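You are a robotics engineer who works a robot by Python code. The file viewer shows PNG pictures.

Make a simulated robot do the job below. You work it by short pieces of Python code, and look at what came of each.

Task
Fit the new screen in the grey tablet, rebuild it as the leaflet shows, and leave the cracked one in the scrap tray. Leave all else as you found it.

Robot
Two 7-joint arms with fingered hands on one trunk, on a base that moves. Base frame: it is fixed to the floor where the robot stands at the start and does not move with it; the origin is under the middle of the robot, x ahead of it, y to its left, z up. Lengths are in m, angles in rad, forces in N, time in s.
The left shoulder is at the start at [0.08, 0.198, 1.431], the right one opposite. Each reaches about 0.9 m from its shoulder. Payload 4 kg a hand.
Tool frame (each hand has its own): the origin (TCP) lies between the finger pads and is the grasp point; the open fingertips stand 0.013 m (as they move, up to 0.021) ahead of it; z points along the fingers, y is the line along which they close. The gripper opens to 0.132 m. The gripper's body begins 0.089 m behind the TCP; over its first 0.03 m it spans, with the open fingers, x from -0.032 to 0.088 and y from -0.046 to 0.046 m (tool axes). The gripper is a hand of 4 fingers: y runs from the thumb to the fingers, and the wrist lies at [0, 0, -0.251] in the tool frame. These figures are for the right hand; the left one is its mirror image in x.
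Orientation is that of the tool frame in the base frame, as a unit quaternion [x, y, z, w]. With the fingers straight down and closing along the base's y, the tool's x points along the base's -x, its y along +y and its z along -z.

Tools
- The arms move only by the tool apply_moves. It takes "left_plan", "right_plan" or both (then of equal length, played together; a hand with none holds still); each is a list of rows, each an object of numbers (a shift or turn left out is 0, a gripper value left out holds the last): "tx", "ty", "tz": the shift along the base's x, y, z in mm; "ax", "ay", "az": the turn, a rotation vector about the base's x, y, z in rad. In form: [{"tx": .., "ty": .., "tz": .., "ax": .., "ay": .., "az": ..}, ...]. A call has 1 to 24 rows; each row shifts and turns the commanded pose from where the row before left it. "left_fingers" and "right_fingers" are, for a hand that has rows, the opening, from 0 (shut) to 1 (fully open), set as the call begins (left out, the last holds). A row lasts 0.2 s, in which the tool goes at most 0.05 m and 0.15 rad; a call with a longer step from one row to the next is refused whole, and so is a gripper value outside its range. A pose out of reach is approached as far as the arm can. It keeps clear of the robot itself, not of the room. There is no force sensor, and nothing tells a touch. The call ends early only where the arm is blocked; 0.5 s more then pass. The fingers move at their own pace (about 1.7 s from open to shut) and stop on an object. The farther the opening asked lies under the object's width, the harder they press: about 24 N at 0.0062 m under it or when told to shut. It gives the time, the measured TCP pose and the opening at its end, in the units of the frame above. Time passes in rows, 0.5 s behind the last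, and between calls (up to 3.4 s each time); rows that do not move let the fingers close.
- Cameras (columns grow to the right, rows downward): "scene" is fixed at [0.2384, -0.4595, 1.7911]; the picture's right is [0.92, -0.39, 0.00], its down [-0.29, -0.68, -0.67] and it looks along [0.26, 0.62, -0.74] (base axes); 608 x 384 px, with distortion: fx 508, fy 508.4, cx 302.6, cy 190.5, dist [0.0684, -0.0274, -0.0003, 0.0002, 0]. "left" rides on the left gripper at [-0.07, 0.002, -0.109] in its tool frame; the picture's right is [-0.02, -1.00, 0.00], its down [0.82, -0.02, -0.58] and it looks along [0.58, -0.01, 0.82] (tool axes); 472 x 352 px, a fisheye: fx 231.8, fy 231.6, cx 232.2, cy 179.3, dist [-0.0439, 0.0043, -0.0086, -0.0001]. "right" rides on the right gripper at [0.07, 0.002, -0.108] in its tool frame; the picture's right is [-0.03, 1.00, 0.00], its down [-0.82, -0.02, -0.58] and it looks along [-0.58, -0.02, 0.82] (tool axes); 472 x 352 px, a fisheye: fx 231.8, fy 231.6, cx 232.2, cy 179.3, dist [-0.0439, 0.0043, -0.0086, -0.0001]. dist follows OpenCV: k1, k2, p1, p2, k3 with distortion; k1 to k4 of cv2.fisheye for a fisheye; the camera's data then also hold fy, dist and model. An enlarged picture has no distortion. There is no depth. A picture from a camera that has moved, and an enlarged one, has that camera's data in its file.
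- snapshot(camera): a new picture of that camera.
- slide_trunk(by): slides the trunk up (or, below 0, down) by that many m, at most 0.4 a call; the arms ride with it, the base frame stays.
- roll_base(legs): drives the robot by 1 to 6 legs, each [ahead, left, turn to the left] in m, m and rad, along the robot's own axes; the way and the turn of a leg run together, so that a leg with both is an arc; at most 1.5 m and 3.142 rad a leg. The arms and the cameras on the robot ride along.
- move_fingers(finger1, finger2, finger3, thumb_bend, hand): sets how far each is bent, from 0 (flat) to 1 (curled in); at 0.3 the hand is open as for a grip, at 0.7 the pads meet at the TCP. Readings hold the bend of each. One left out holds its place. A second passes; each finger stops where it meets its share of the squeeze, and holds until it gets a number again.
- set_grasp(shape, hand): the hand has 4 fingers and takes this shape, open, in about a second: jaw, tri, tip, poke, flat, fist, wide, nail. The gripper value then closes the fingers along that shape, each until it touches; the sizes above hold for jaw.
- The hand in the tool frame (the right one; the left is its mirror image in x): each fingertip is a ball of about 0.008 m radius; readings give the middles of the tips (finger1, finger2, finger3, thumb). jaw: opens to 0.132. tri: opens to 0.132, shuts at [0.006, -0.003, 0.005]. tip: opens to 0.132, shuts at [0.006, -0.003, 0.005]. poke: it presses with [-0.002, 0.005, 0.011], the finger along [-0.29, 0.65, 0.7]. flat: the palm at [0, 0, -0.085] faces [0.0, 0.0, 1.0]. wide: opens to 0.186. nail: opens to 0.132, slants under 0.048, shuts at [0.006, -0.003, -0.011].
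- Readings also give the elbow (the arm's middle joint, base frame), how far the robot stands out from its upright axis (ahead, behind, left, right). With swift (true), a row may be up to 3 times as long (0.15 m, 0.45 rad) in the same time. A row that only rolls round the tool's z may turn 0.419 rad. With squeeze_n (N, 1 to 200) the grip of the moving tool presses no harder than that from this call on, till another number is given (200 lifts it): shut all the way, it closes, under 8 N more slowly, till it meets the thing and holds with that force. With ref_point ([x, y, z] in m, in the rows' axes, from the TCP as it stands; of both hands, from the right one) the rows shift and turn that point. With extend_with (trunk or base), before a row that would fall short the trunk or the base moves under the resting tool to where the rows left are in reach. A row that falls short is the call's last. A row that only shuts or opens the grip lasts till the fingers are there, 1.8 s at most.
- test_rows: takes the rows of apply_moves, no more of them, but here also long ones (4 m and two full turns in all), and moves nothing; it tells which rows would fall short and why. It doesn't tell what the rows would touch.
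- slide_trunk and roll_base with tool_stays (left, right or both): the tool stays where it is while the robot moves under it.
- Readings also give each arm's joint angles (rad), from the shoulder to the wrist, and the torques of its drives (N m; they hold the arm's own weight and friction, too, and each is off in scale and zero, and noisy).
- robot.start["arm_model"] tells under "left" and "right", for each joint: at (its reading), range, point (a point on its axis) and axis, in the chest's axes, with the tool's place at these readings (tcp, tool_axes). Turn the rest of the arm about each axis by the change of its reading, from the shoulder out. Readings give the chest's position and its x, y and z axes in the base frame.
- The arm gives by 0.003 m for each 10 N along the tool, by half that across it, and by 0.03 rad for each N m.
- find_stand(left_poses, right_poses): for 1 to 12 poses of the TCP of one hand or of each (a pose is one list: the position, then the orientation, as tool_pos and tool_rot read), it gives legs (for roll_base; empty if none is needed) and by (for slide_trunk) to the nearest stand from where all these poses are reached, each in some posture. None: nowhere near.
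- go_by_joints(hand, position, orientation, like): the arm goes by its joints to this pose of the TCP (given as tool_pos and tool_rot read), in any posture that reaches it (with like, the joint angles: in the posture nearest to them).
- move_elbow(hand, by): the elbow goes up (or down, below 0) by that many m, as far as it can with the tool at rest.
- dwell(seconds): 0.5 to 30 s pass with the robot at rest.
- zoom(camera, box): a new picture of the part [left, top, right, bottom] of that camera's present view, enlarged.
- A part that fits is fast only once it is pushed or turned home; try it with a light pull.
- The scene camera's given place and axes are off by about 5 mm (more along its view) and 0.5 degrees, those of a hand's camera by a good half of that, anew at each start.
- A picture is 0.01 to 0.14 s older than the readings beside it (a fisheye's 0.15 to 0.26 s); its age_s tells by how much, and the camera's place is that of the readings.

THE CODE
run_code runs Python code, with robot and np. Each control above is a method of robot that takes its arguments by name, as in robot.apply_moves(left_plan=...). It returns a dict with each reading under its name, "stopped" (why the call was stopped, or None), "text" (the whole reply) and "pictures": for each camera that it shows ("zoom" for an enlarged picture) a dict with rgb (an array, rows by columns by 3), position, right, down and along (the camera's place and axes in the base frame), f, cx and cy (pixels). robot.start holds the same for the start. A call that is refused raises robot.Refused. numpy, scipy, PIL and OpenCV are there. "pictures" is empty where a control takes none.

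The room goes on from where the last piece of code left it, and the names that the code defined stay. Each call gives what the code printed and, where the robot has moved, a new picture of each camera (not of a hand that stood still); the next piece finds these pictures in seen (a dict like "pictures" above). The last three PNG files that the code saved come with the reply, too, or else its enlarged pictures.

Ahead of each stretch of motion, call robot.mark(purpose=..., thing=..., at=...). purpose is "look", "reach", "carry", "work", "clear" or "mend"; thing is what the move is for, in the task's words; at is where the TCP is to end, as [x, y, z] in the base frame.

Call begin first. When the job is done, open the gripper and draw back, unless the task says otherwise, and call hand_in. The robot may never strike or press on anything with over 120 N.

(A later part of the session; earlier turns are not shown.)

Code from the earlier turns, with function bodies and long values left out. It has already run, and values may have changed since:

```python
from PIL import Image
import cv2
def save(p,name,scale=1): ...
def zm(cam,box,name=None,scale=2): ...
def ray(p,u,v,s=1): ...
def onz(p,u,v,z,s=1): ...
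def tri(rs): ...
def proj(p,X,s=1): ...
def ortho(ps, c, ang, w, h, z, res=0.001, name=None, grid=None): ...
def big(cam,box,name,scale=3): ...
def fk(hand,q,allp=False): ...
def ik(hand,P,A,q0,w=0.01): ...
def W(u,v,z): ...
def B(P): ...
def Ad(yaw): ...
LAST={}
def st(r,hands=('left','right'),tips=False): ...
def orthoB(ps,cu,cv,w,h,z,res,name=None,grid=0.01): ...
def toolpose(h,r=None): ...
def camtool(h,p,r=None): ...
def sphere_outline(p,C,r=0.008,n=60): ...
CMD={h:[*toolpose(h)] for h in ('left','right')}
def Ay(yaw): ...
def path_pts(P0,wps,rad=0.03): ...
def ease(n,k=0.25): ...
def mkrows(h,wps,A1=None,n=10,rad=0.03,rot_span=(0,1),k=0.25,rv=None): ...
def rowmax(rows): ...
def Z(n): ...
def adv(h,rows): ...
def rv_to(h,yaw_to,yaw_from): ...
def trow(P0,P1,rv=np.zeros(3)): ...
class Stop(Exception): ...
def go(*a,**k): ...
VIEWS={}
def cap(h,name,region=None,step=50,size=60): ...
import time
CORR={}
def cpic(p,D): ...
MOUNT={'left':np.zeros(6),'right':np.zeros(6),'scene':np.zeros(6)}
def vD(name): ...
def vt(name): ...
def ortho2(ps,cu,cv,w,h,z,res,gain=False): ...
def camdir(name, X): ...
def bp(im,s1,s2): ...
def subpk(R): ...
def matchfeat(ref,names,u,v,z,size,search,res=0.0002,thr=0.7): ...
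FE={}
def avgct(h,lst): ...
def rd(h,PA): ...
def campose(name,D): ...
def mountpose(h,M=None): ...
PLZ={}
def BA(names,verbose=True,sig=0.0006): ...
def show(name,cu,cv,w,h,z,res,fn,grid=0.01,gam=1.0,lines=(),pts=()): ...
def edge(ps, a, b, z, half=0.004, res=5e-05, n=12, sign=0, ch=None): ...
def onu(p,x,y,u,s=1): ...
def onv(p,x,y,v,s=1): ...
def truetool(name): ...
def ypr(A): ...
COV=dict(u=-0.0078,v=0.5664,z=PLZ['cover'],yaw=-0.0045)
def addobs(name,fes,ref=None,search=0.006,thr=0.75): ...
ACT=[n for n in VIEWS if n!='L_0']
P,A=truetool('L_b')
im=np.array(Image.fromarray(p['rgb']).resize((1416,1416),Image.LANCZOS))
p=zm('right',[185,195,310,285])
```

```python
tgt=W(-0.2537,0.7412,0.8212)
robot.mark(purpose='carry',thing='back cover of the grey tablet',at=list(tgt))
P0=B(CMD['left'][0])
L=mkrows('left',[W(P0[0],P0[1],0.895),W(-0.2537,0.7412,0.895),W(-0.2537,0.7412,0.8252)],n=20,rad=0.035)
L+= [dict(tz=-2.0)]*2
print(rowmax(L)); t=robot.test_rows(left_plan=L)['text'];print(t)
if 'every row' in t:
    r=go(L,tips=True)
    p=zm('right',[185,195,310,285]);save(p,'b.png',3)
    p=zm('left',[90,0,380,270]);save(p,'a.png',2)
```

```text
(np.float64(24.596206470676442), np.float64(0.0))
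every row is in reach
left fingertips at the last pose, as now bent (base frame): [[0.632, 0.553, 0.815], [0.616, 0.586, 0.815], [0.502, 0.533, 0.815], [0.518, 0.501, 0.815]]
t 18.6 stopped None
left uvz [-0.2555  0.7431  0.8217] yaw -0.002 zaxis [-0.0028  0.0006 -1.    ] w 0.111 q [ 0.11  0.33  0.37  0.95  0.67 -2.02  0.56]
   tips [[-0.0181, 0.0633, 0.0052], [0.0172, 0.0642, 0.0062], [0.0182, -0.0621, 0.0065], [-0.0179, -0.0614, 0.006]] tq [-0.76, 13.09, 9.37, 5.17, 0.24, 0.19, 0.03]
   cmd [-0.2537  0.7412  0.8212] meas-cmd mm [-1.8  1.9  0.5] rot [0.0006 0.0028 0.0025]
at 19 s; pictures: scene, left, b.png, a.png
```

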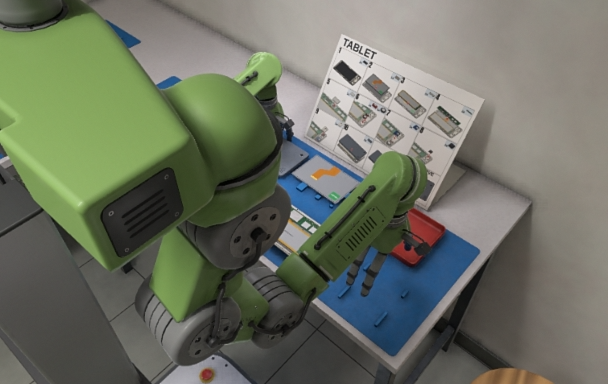

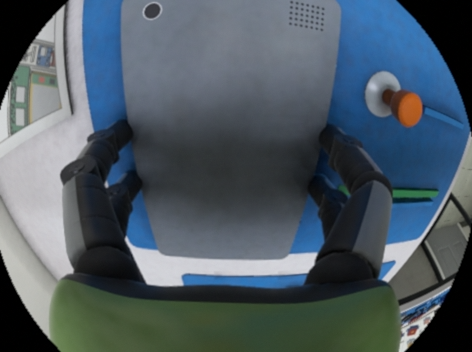

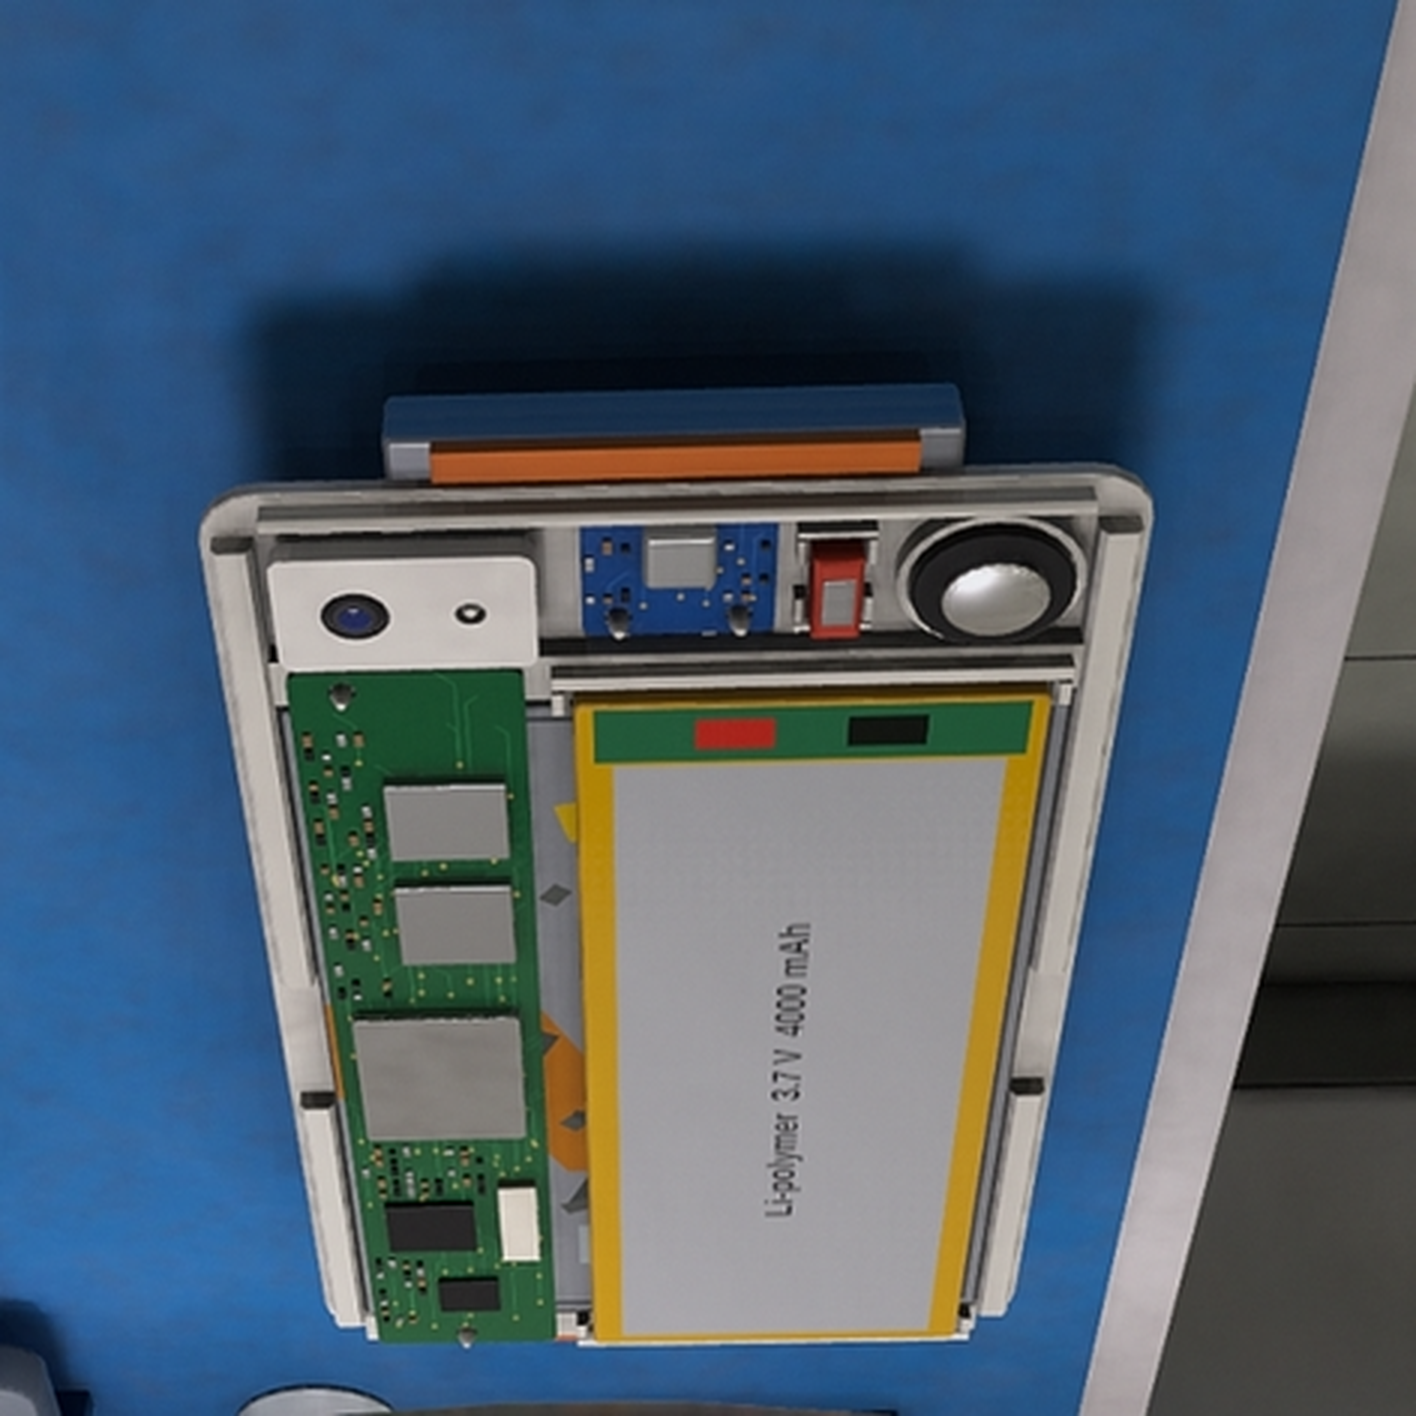

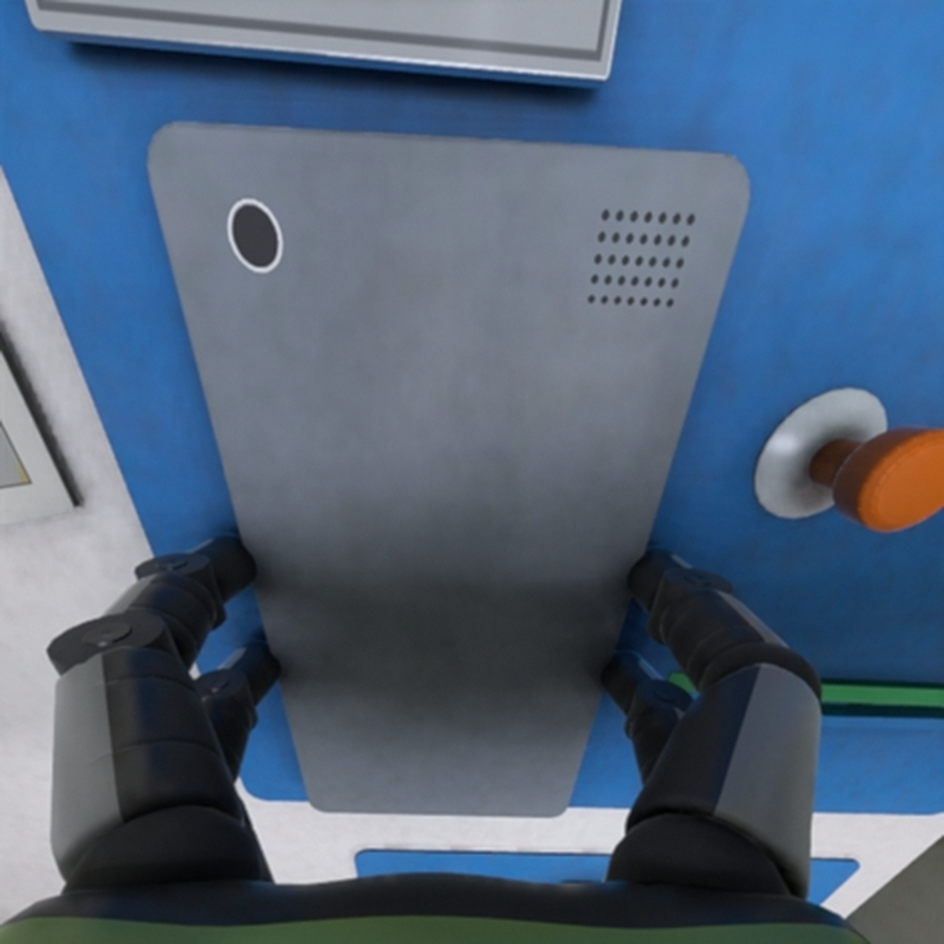

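```python
cap('right','R_e',(175,205,320,300),step=40,size=50)
cap('left','L_d',(20,0,380,280),step=70,size=80)
p=zm('right',[200,215,255,262]);save(p,'a.png',3)
p=zm('right',[215,255,275,300]);save(p,'b.png',3)
p=zm('scene',[265,130,335,185]);save(p,'c.png',2)
```

```text
at 19 s; pictures: a.png, b.png, c.png
```

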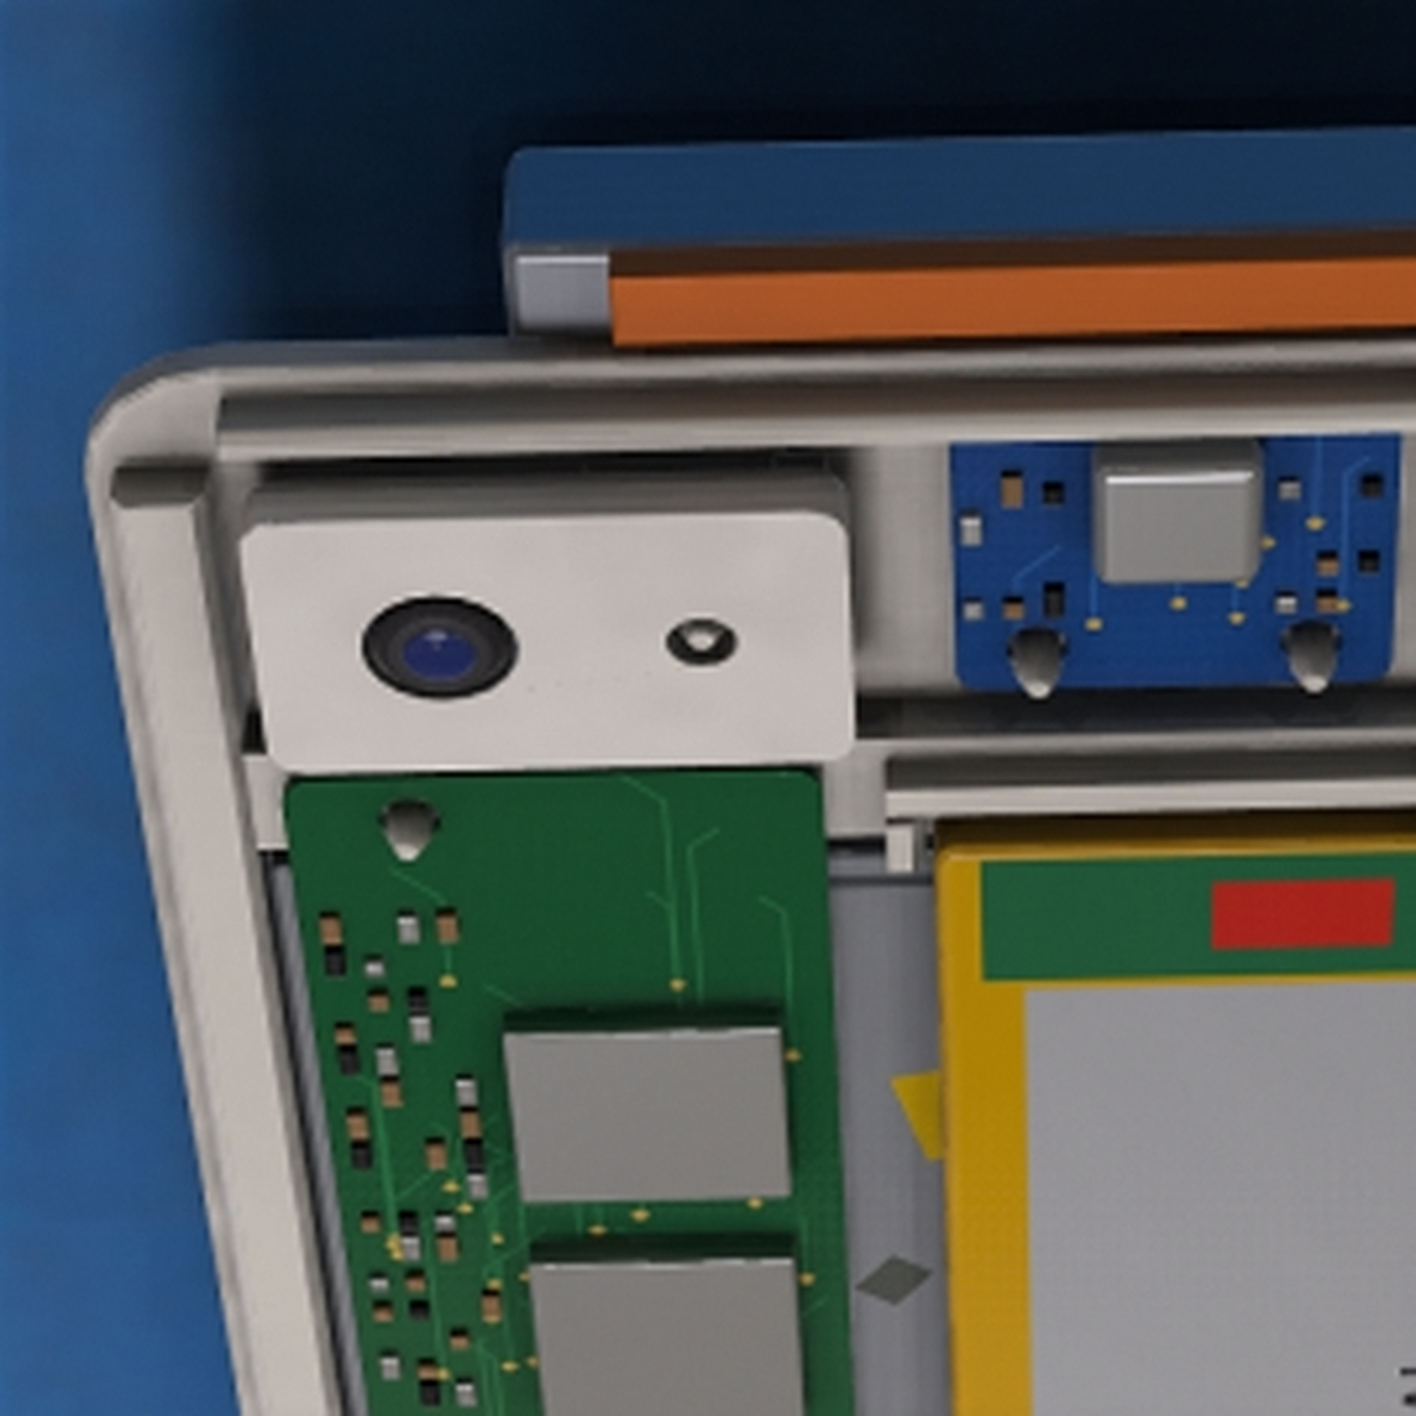

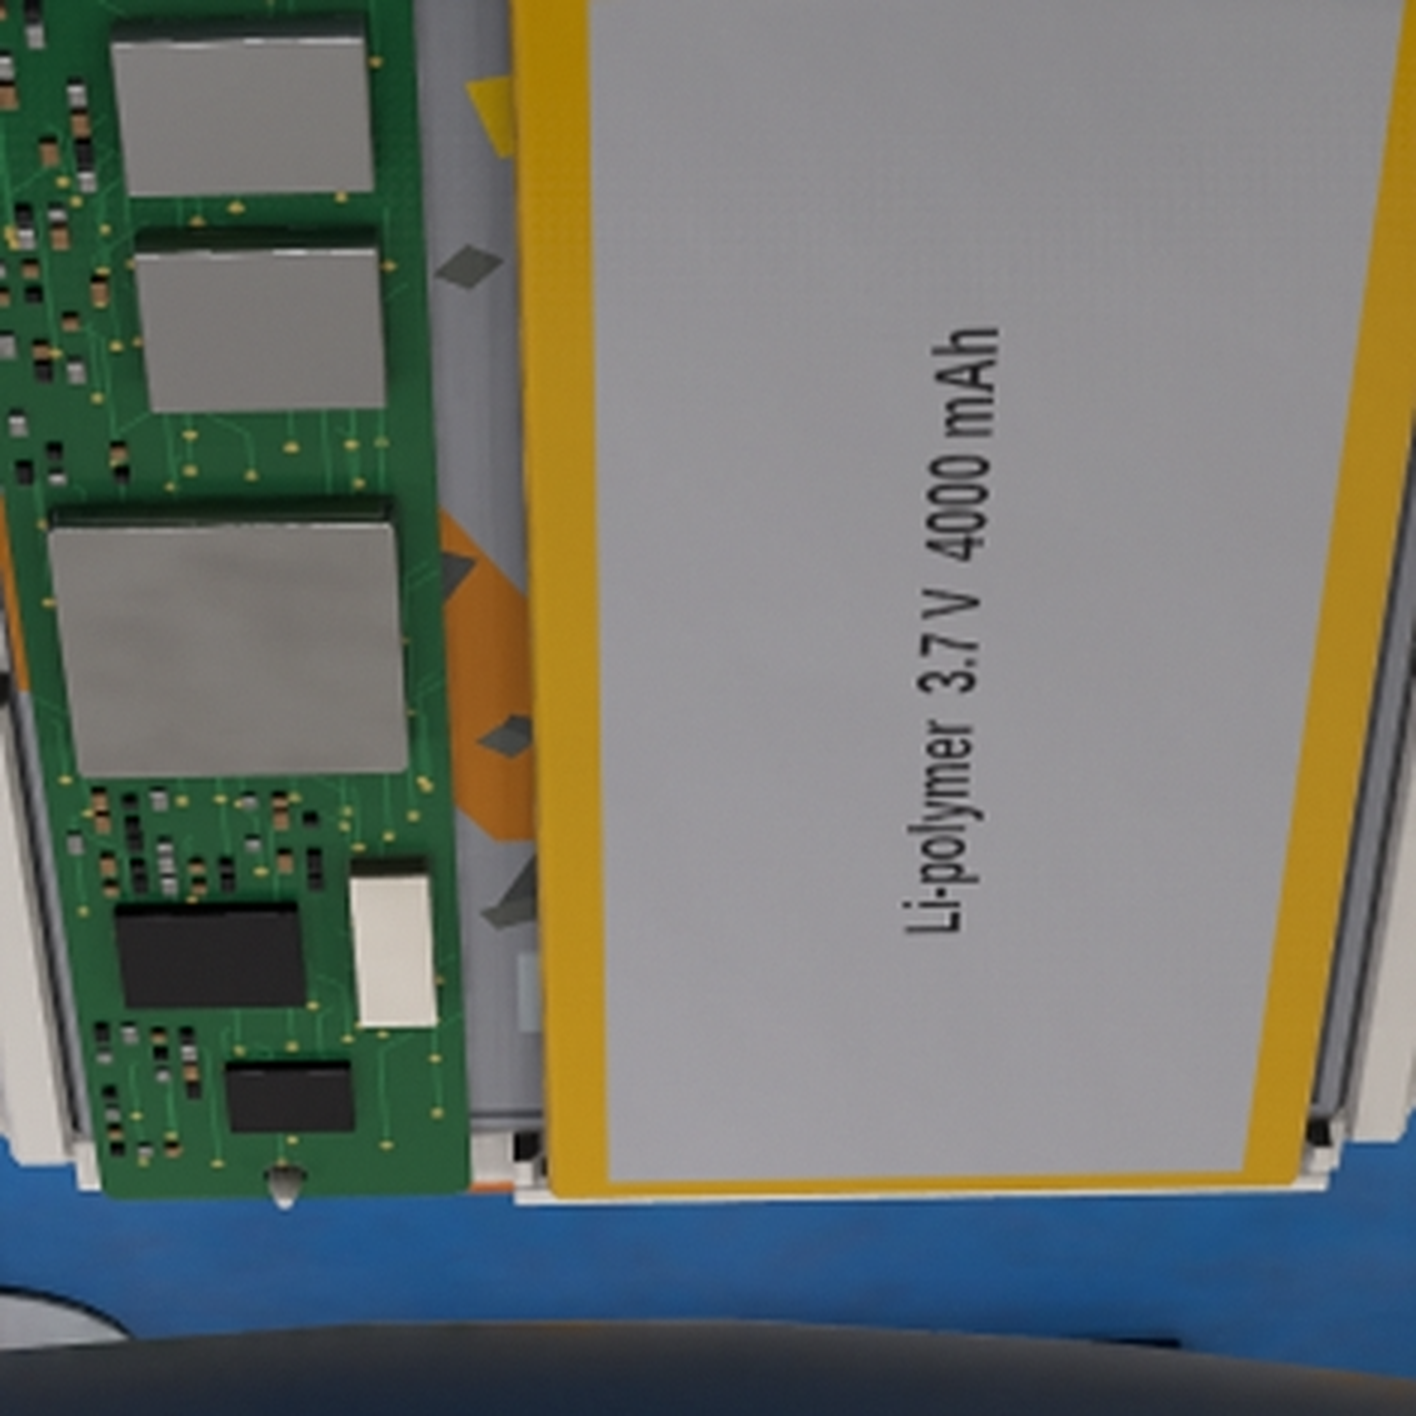

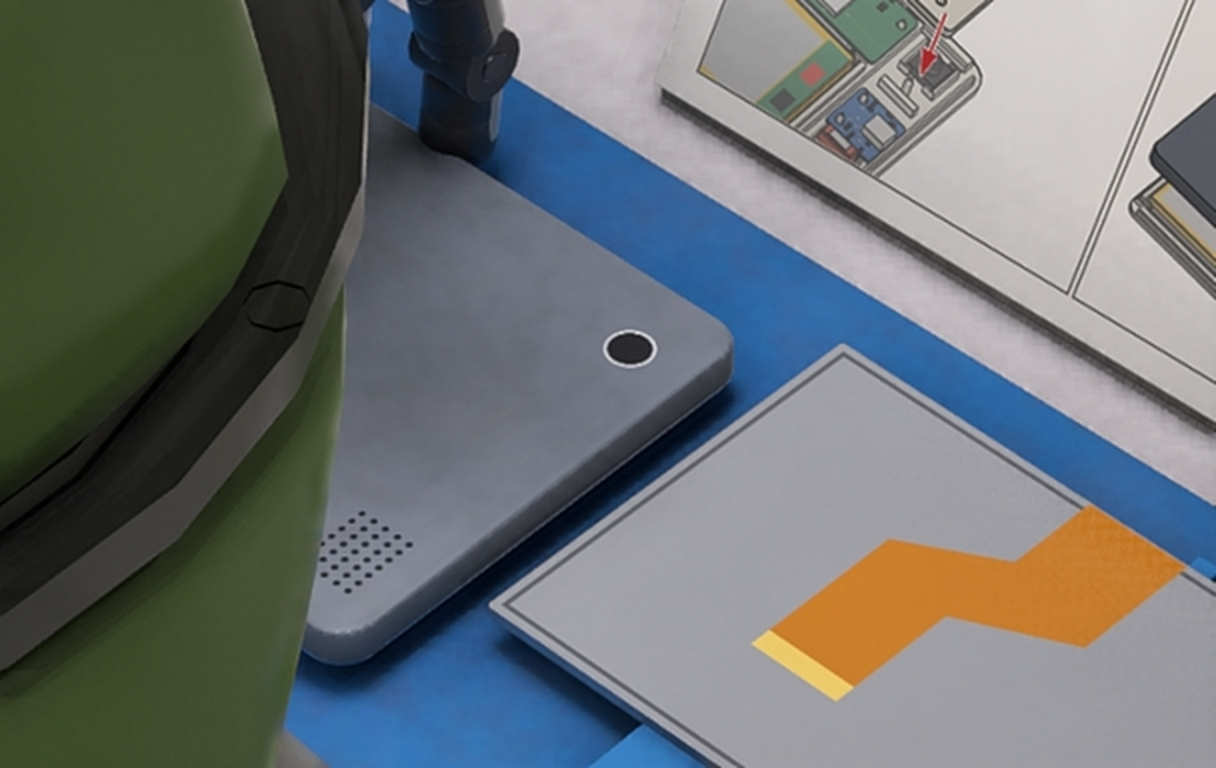

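```python
COVREST=[c.copy() for c in CMD['left']]
robot.mark(purpose='clear',thing='back cover of the grey tablet',at=list(W(-0.2537,0.73,0.885)))
r=go(Z(1),left_fingers=1.0)
cap('left','L_e',(90,0,360,70),step=60,size=70)
L=mkrows('left',[W(-0.2537,0.7412,0.86),W(-0.2537,0.73,0.885)],n=10)
Rr=mkrows('right',[W(0.1,0.595,0.91),W(-0.015,0.595,0.89)],Ay(np.pi-0.0045),n=10,rad=0.08)
print(rowmax(L),rowmax(Rr)); t=robot.test_rows(left_plan=L,right_plan=Rr)['text'];print(t)
if 'every row' in t:
    robot.mark(purpose='reach',thing='main board of the tablet',at=list(W(-0.015,0.6,0.84)))
    r=go(L,Rr)
    cap('right','R_f',(130,0,380,260),step=45,size=55)
    show('R_f',-0.007,0.566,0.224,0.14,0.831,0.00016,'a.png');
```

```text
t 20.7 stopped None
left uvz [-0.2525  0.7416  0.8198] yaw -0.002 zaxis [ 0.  0. -1.] w 0.1322 q [ 0.1   0.33  0.36  0.95  0.67 -2.02  0.56]
   cmd [-0.2537  0.7412  0.8212] meas-cmd mm [ 1.2  0.4 -1.4] rot [-0.      0.      0.0025]
(np.float64(8.214677997999242), np.float64(0.0)) (np.float64(31.57393575185272), np.float64(0.0010005301725976318))
every row is in reach
left fingertips at the last pose, as now bent (base frame): [[0.63, 0.552, 0.879], [0.615, 0.585, 0.879], [0.481, 0.523, 0.879], [0.496, 0.491, 0.878]]
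right fingertips at the last pose, as now bent (base frame): [[0.474, 0.217, 0.886], [0.459, 0.249, 0.886], [0.593, 0.312, 0.886], [0.609, 0.279, 0.886]]
t 23.9 stopped None
left uvz [-0.255   0.7306  0.8838] yaw -0.002 zaxis [ 0.  0. -1.] w 0.1322 q [ 0.11  0.23  0.55  1.06  0.86 -2.33  0.74]
right uvz [-0.0177  0.5934  0.8913] yaw -3.1409 zaxis [-0.0006 -0.0028 -1.    ] w 0.1318 q [-0.55 -0.23  0.97  1.13  0.91 -2.4  -1.68]
   cmd [-0.2537  0.73    0.885 ] meas-cmd mm [-1.3  0.6 -1.2] rot [-0.      0.      0.0025]
   cmd [-0.015  0.595  0.89 ] meas-cmd mm [-2.7 -1.6  1.3] rot [-0.0028  0.0006  0.0052]
at 24 s; pictures: scene, right, left, a.png
```

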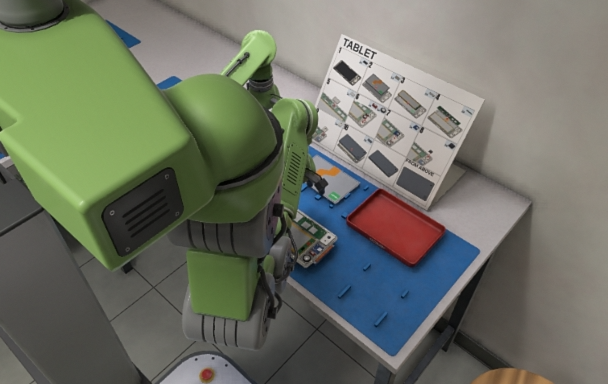

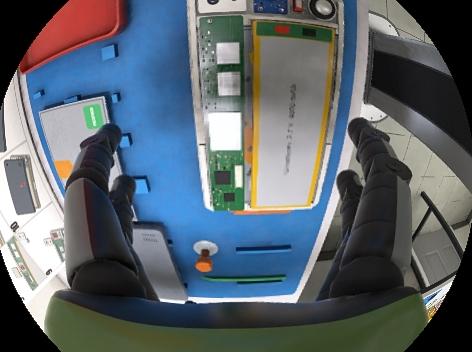

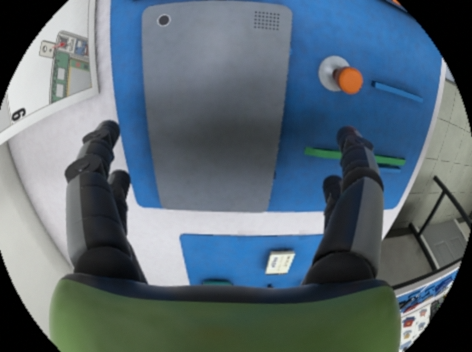

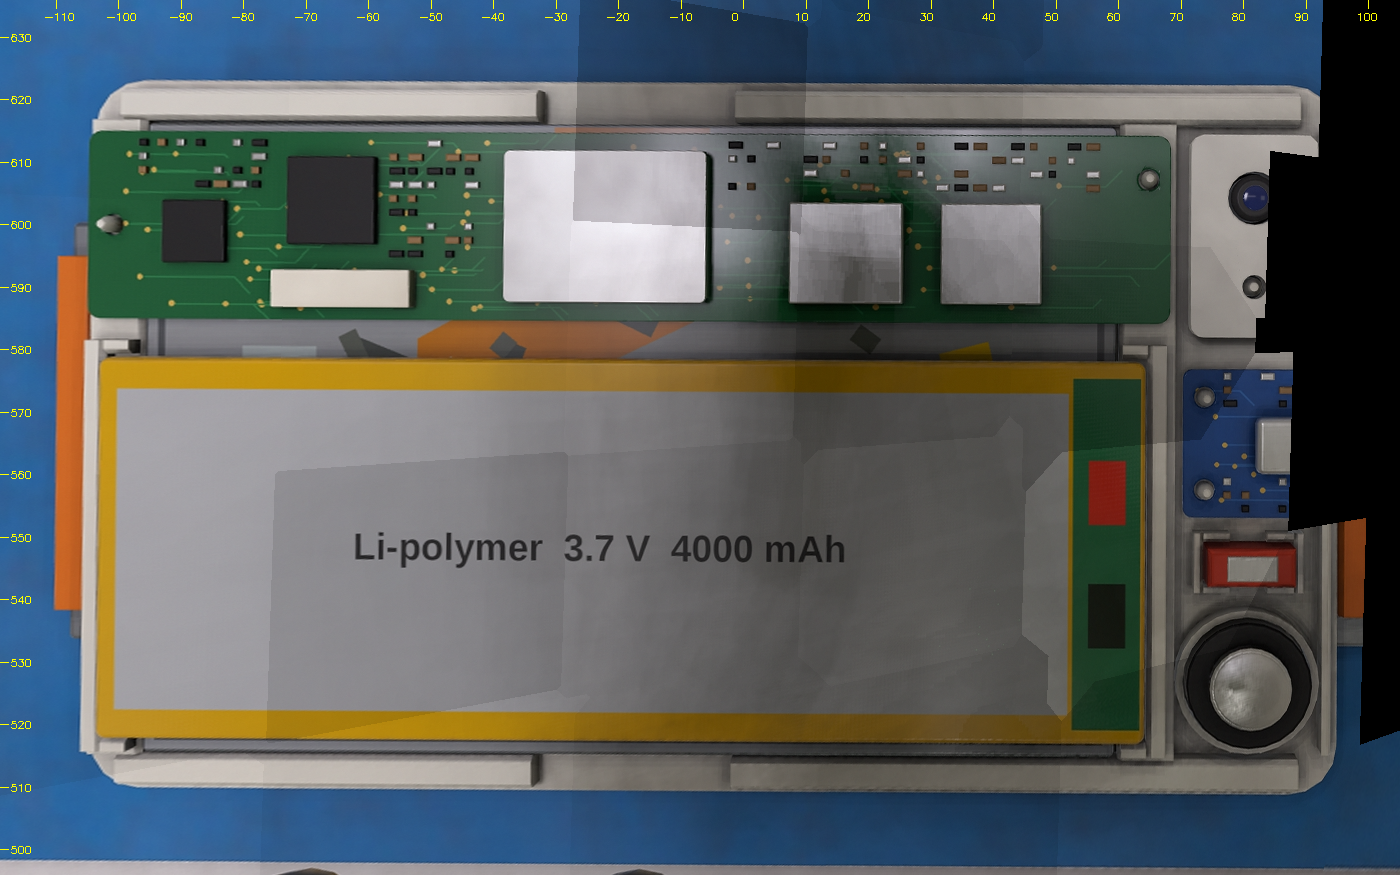

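```python
cap('right','R_f',(20,0,380,280),step=45,size=55)
cap('scene','S1',(290,205,345,270),step=35,size=60)
_vD=vD
def vD(name):
    return MOUNT['scene'] if VIEWS[name]['h']=='scene' else MOUNT[VIEWS[name]['h']]+CORR.get(name,np.zeros(6))
addobs('R_f',['lab','fx'])
def newfeat(k,ref,names,u,v,z,sz,search=0.006,pl=None,res=0.0001,thr=0.7):
    o,i=matchfeat(ref,names,u,v,z,sz,search,res=res,thr=thr); print(k,i)
    if len(o)>=2:
        rs=[]
        for n,d in o.items():
            c,R=campose(n,vD(n)); rs.append((c,R@d))
        X,e=tri(rs); FE[k]=dict(obs=o,X=X,pl=pl,sz=sz,ref=ref); print('    ',B(X),np.round(np.array(e)*1000,2))
N=['R_e','S1']
newfeat('bred','R_f',N,0.058,0.557,0.831,0.012,pl='bat')
newfeat('bblk','R_f',N,0.058,0.537,0.831,0.012,pl='bat')
newfeat('bt1','R_f',N,-0.055,0.548,0.831,0.016,pl='bat')
newfeat('bt2','R_f',N,0.01,0.548,0.831,0.016,pl='bat')
newfeat('bc1','R_f',N,-0.099,0.5725,0.831,0.006,pl='bat')
newfeat('bc2','R_f',N,-0.0995,0.523,0.831,0.006,pl='bat')
newfeat('brk','R_f',N,0.0817,0.59,0.831,0.006)
newfeat('usb1','R_f',N,0.078,0.563,0.828,0.007)
newfeat('mot','R_f',N,0.0815,0.545,0.831,0.009)
newfeat('pad1','R_f',N+['R_d','R_a','R_c','S0'],0.0985,0.5375,0.826,0.005)
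newfeat('sh1','R_f',N,0.0195,0.5815,0.828,0.005,pl='old')
newfeat('sh2','R_f',N,-0.038,0.5805,0.828,0.005,pl='old')
```

```text
lab {'R_f': (0.84, np.float32(3.1), np.float32(-0.7))}
fx {'R_f': (0.45, np.float32(3.5), np.float32(-0.7))}
bred {'R_e': (0.9, np.float32(-4.3), np.float32(1.3)), 'S1': (0.84, np.float32(-4.3), np.float32(3.3))}
     [0.057  0.5581 0.8345] [0.91 0.96 1.44]
bblk {'R_e': (0.9, np.float32(-4.2), np.float32(1.4)), 'S1': (0.82, np.float32(-4.3), np.float32(3.6))}
     [0.057  0.5386 0.8345] [0.9  0.96 1.41]
bt1 {'R_e': (0.9, np.float32(-3.7), np.float32(1.0)), 'S1': (0.08, np.float32(-4.1), np.float32(5.8))}
     [-0.0529  0.5492  0.8341] [0.33 0.33]
bt2 {'R_e': (0.93, np.float32(-4.1), np.float32(1.2)), 'S1': (0.11, np.float32(-3.6), np.float32(3.1))}
     [0.0108 0.5493 0.8343] [0.38 0.38]
bc1 {'R_e': (0.9, np.float32(-3.3), np.float32(0.9))}
     [-0.0964  0.5732  0.8339] [0.31 0.31]
bc2 {'R_e': (0.9, np.float32(-3.1), np.float32(1.1))}
     [-0.0967  0.5246  0.8339] [0.34 0.34]
brk {'R_e': (0.59, np.float32(-4.7), np.float32(-1.9)), 'S1': (0.59, np.float32(-5.6), np.float32(-0.7))}
usb1 {'R_e': (0.45, np.float32(-0.5), np.float32(1.0)), 'S1': (0.69, np.float32(-3.0), np.float32(1.1))}
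mot {'R_e': (0.59, np.float32(-2.7), np.float32(0.9)), 'S1': (0.57, np.float32(-4.0), np.float32(2.6))}
pad1 {'R_e': (-1, -6.0, 6.0), 'S1': (-1, -6.0, 6.0), 'R_d': (-1, -6.0, 6.0), 'R_a': (-1, -6.0, 6.0), 'R_c': (-1, -6.0, 6.0), 'S0': (-1, -6.0, 6.0)}
sh1 {'R_e': (0.64, np.float32(-3.1), np.float32(1.0)), 'S1': (0.34, np.float32(-3.4), np.float32(1.9))}
sh2 {'R_e': (0.94, np.float32(-2.9), np.float32(1.0)), 'S1': (0.54, np.float32(-2.6), np.float32(-0.4))}
     [-0.0367  0.5811  0.8304] [0.38 0.38]
at 24 s; pictures: 350_zoom.png, 352_zoom.png, 353_zoom.png
```

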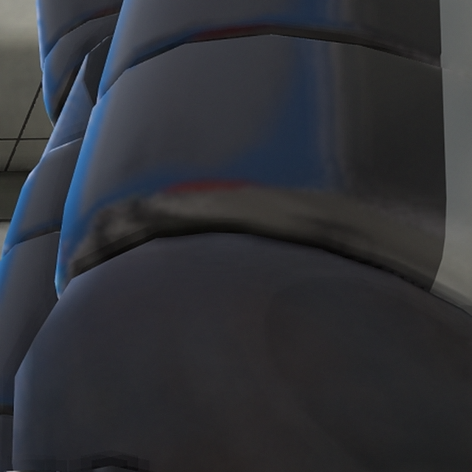

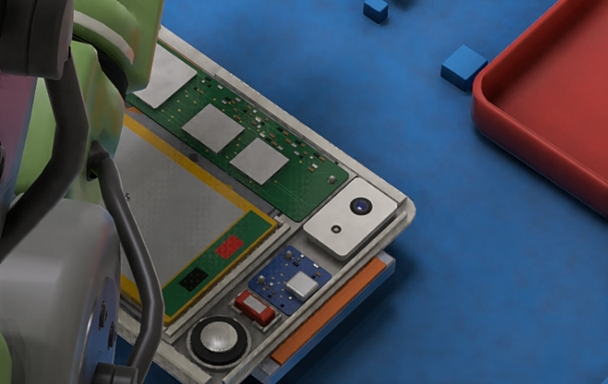

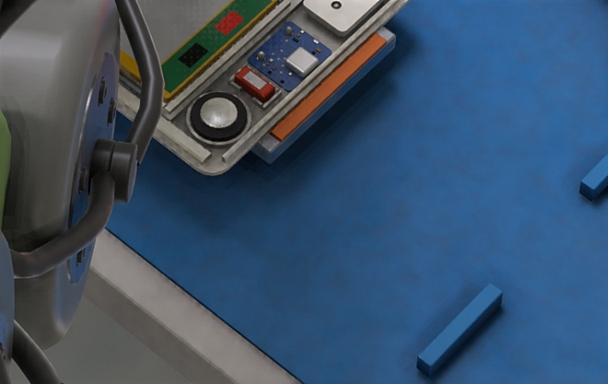

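```python
def matimg(name,cu,cv,w,h,z,res):
    im,m=ortho2(vt(name),cu,cv,w,h,z,res); f=im.astype(np.float32)
    blue=(f[...,2]>f[...,0]*1.35+5)&m&(f[...,2]>45)
    g=np.log(f[...,2]+3)-np.log(f[...,0]+3)
    b=cv2.GaussianBlur(g,(0,0),0.0005/res)-cv2.GaussianBlur(g,(0,0),0.003/res)
    return b,blue,im
PLZ.setdefault('mat',0.801)
a=[matimg(n,0.05,0.66,0.2,0.1,0.801,0.00025) for n in ('R_f','S0','R_a')]
Image.fromarray(np.vstack([np.hstack([np.repeat(np.clip(128+x[0]*2500,0,255).astype(np.uint8)[...,None],3,2),x[2]]) for x in a])).save('a.png')
```

```text
at 24 s; pictures: a.png
```

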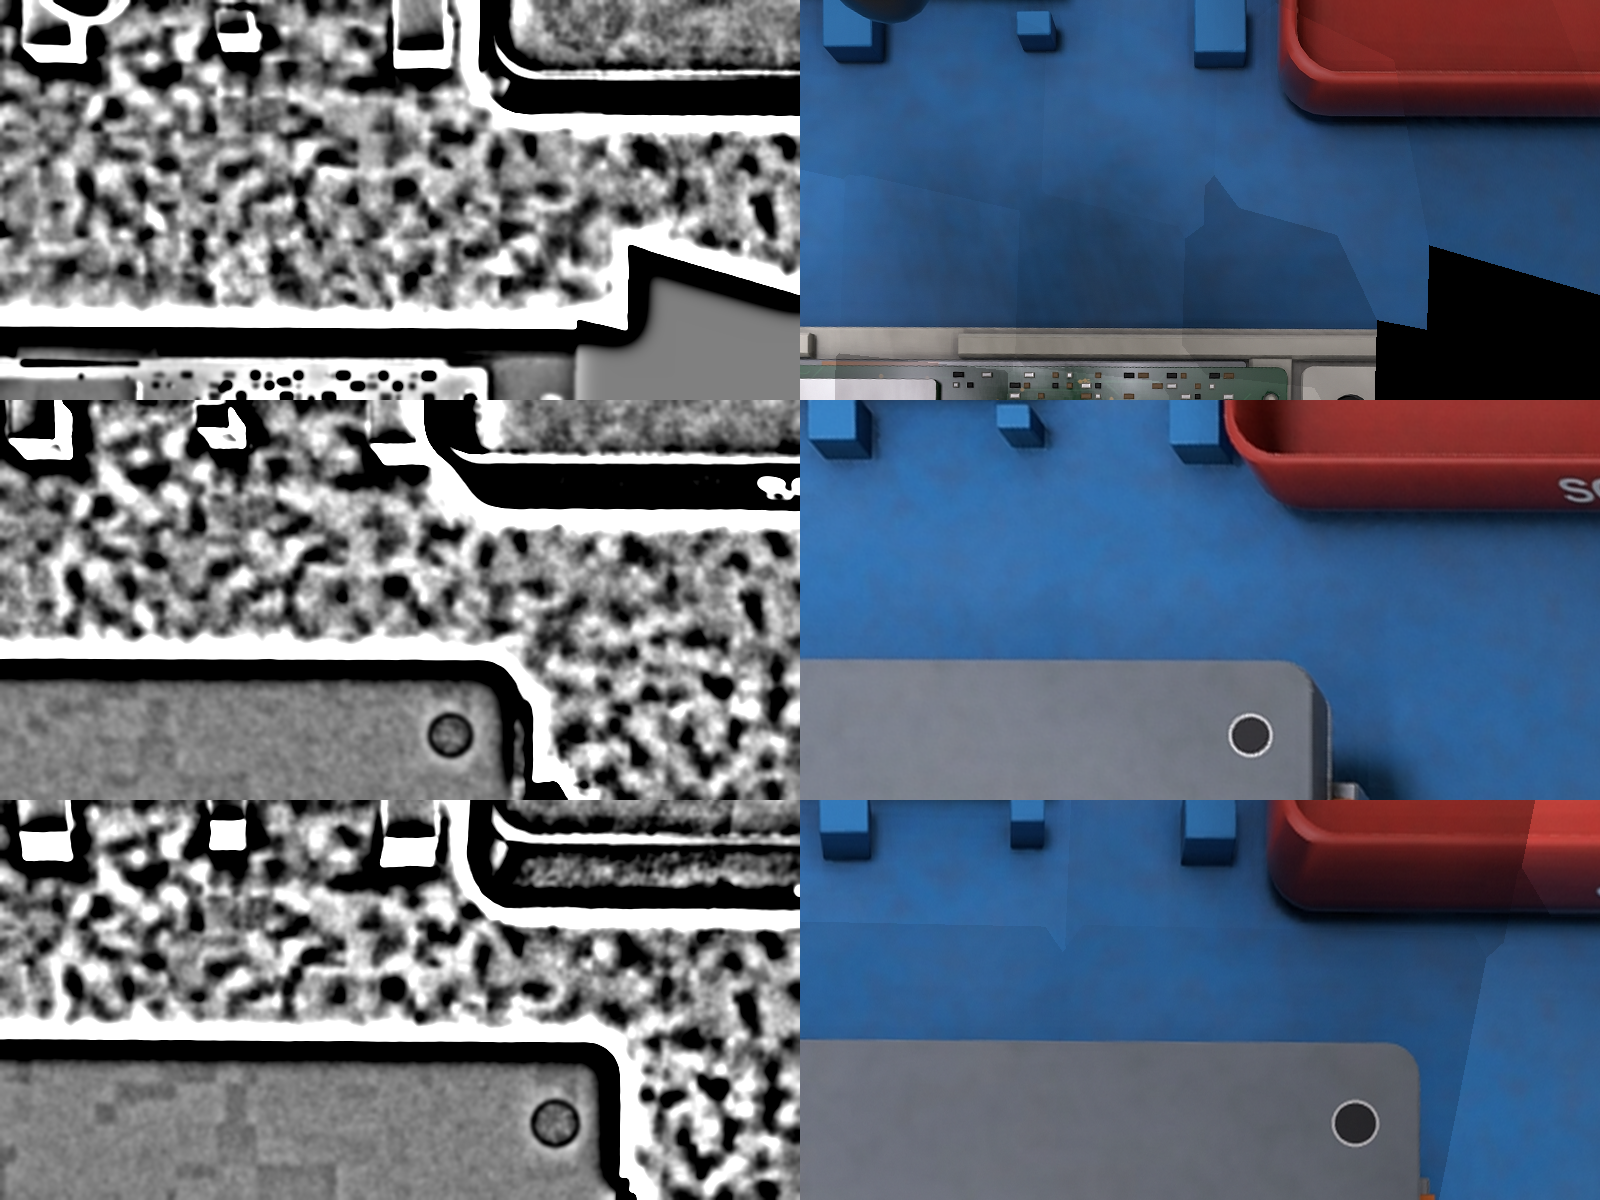

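```python
MC=(0.01,0.655,0.74,0.37); MRES=0.0004
def matmap(name):
    cu,cv,w,h=MC
    im,m=ortho2(vt(name),cu,cv,w,h,PLZ['mat'],MRES); f=im.astype(np.float32)
    blue=((f[...,2]>f[...,0]*1.45+5)&m&(f[...,2]>55)).astype(np.float32)
    g=np.log(f[...,2]+3)-np.log(f[...,0]+3)
    lum=cv2.GaussianBlur(np.log(f[...,2]+3),(0,0),1); 
    blue=cv2.erode(blue,np.ones((5,5)))
    G=lambda s:cv2.GaussianBlur(g*blue,(0,0),s/MRES)/(cv2.GaussianBlur(blue,(0,0),s/MRES)+1e-6)
    b=(G(0.0005)-G(0.003))*blue
    bad=(np.abs(b)>0.16).astype(np.uint8); ok=(blue>0)&(cv2.dilate(bad,np.ones((9,9)))==0)
    return (np.clip(b,-0.1,0.1)*ok).astype(np.float32),ok
def m2uv(x,y):
    cu,cv,w,h=MC; return cu+(x+.5)*MRES-w/2, cv+h/2-(y+.5)*MRES
def matmatch(A,Bm,x,y,hs=25,sr=15):
    if y-hs-sr<0 or x-hs-sr<0 or y+hs+sr>=A[0].shape[0] or x+hs+sr>=A[0].shape[1]: return None
    if A[1][y-hs:y+hs+1,x-hs:x+hs+1].mean()<0.9 or Bm[1][y-hs:y+hs+1,x-hs:x+hs+1].mean()<0.8: return None
    R=cv2.matchTemplate(Bm[0][y-hs-sr:y+hs+sr+1,x-hs-sr:x+hs+sr+1],A[0][y-hs:y+hs+1,x-hs:x+hs+1],cv2.TM_CCOEFF_NORMED)
    s,a,b=subpk(R)
    return (s,x+a-sr,y+b-sr) if s>0.6 else None
def matfeats(names,step=75):
    for k in [k for k in FE if k.startswith('m_')]: del FE[k]
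    MM={n:matmap(n) for n in names}; H,Wd=MM[names[0]][0].shape
    for y in range(45,H-41,step-15):
        for x in range(45,Wd-41,step+15):
            ref=[n for n in names if MM[n][1][y-25:y+26,x-25:x+26].mean()>=0.9]
            if len(ref)<2: continue
            ref=ref[0]; X=W(*m2uv(x,y),PLZ['mat']); ob={ref:camdir(ref,X)}
            for n in names:
                if n==ref: continue
                r=matmatch(MM[ref],MM[n],x,y)
                if r: ob[n]=camdir(n,W(*m2uv(r[1],r[2]),PLZ['mat']))
            if len(ob)>=2: FE['m_%d_%d'%(x,y)]=dict(obs=ob,X=X,pl='mat',sz=0,ref=ref)
    for n in names: print(n,sum(n in f['obs'] for k,f in FE.items() if k.startswith('m_')),end='; ')
    print(sum(k.startswith('m_') for k in FE)); return MM
t0=time.time()
ACT=['S0','R_f','R_d','L_a','R_a','R_c','R_b','L_b','L_d','R_e','R_0','S1']
MM=matfeats(ACT); print(time.time()-t0)
```

```text
S0 104; R_f 42; R_d 62; L_a 58; R_a 61; R_c 34; R_b 46; L_b 17; L_d 5; R_e 18; R_0 52; S1 24; 123
66.26447820663452
at 24 s; pictures: none, as the robot has not moved
```

```python
t0=time.time()
import io,contextlib
buf=io.StringIO()
with contextlib.redirect_stdout(buf): BA(ACT,sig=0.0008)
txt=buf.getvalue().split('\n'); print('\n'.join(txt[:14])); print(time.time()-t0)
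def resid(n):
    o,R=campose(n,vD(n)); e=[np.linalg.norm(np.cross(f['X']-o,R@f['obs'][n]))*1000 for f in FE.values() if n in f['obs']]
    return len(e),np.round(np.median(e),2),np.round(np.max(e),2)
for n in ACT: print(n,resid(n), (B(truetool(n)[0]),ypr(truetool(n)[1])) if VIEWS[n]['h']!='scene' else '')
for k in FE:
    if not k.startswith('m_'): print(k,B(FE[k]['X']))
```

```text
cost 124.03250163564356 rb 0.009044066295184871 planes {'bat': np.float64(0.8334285158589028), 'cover': np.float64(0.8353626532136651), 'mat': np.float64(0.8001580070881247), 'old': np.float64(0.8298351321316297), 'scr': np.float64(0.8110309454218674)}
left [ 3.3262  3.6136 -3.5649  2.7135  2.1476 -2.8722]
right [ 3.9706 -4.035   2.0368 -1.3736  2.915   5.0152]
scene [ 2.5503  5.72    1.8956 -0.1046  1.7816  7.297 ]
R_f [-0.8 -0.1 -2.5 -1.   1.6  1.4]
R_d [ 0.5 -0.1 -0.1 -1.2  1.   1. ]
L_a [-1.   0.2  0.1 -0.7 -0.8 -0.1]
R_a [-0.7 -0.6  1.2  0.  -1.4 -1.5]
R_c [-0.2  0.6 -0.3  1.7  0.7  1.3]
R_b [-0.3  1.5 -0.3  0.2  0.5 -0.5]
L_b [-0.8 -0.4  0.6  0.3 -0.5 -0. ]
L_d [-0.5 -0.4  0.6 -0.1 -0.6  0.2]
R_e [ 0.5  0.5  0.5 -0.4  1.3  1. ]
R_0 [-0.5 -1.2  0.2  0.5 -0.6  0.2]
42.62960624694824
S0 (111, np.float64(0.04), np.float64(0.82)) 
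R_f (50, np.float64(0.05), np.float64(0.3)) (array([-0.0179,  0.5935,  0.8905]), array([-3.1407,  0.0006, -0.0018]))
R_d (65, np.float64(0.07), np.float64(0.41)) (array([0.2354, 0.5789, 0.9146]), array([ 3.135 , -0.0064, -0.0033]))
L_a (62, np.float64(0.06), np.float64(0.26)) (array([-0.0098,  0.5618,  0.9196]), array([ 0.0007, -0.0009, -0.0015]))
R_a (68, np.float64(0.1), np.float64(0.45)) (array([-0.003 ,  0.4853,  0.9935]), array([ 1.5782,  0.0012, -0.0019]))
R_c (41, np.float64(0.08), np.float64(0.41)) (array([0.0143, 0.4913, 0.9143]), array([ 1.7048, -0.    , -0.0043]))
R_b (53, np.float64(0.07), np.float64(1.05)) (array([0.0146, 0.4912, 0.9939]), array([ 1.7068,  0.0007, -0.0051]))
L_b (23, np.float64(0.05), np.float64(0.14)) (array([-0.0084,  0.5657,  0.8413]), array([ 0.0014, -0.0017, -0.0031]))
L_d (5, np.float64(0.05), np.float64(0.1)) (array([-0.2551,  0.7424,  0.8221]), array([-0.0012, -0.0016,  0.0007]))
R_e (25, np.float64(0.08), np.float64(0.4)) (array([0.2348, 0.5776, 0.9152]), array([ 3.1351, -0.0063, -0.0036]))
R_0 (54, np.float64(0.16), np.float64(1.13)) (array([0.1329, 0.289 , 0.9935]), array([1.1389, 0.0004, 0.0001]))
S1 (26, np.float64(0.06), np.float64(0.27)) 
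cam [0.0789 0.6055 0.8354]
gr [0.0781 0.5284 0.8354]
lab [-0.006   0.729   0.8111]
yel [-0.0879  0.7443  0.811 ]
fx [-0.0559  0.7859  0.811 ]
fy [-0.0955  0.78    0.811 ]
sc1 [-0.1388  0.8126  0.811 ]
bred [0.0556 0.5592 0.8334]
bblk [0.0556 0.5396 0.8334]
bt1 [-0.0553  0.55    0.8334]
bt2 [0.0085 0.5502 0.8334]
bc1 [-0.0987  0.574   0.8334]
bc2 [-0.0989  0.5254  0.8334]
sh2 [-0.039   0.5819  0.8298]
at 24 s; pictures: none, as the robot has not moved
```

```python
def sweep(a,b,u,v,sz,z0=0.824,z1=0.838,res=0.0001,ray_from_a=True,szv=None):
    pa,pb=vt(a),vt(b); zs=np.arange(z0,z1,0.0002); out=[]
    o=pa[0]['position']; X0=W(u,v,0.832)
    for z in zs:
        X=B(o+(X0-o)*(z-o[2])/(X0[2]-o[2]))
        A,_=ortho2(pa,X[0],X[1],sz,szv or sz,z,res);Bb,_=ortho2(pb,X[0],X[1],sz,szv or sz,z,res)
        A=cv2.GaussianBlur(A,(0,0),2).astype(float);Bb=cv2.GaussianBlur(Bb,(0,0),1).astype(float)
        A=A-A.mean((0,1));Bb=Bb-Bb.mean((0,1)); out.append((A*Bb).sum()/np.sqrt((A*A).sum()*(Bb*Bb).sum()+1e-9))
    i=int(np.argmax(out)); return round(zs[i],4),round(out[i],2)
a=show('R_f',-0.007,0.566,0.224,0.14,0.832,0.00016,'a.png'); b=show('R_e',-0.007,0.566,0.224,0.14,0.832,0.00016,'b.png')
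c=show('S1',0.035,0.566,0.14,0.14,0.832,0.00016,'c.png')
```

```text
at 24 s; pictures: a.png, b.png, c.png
```

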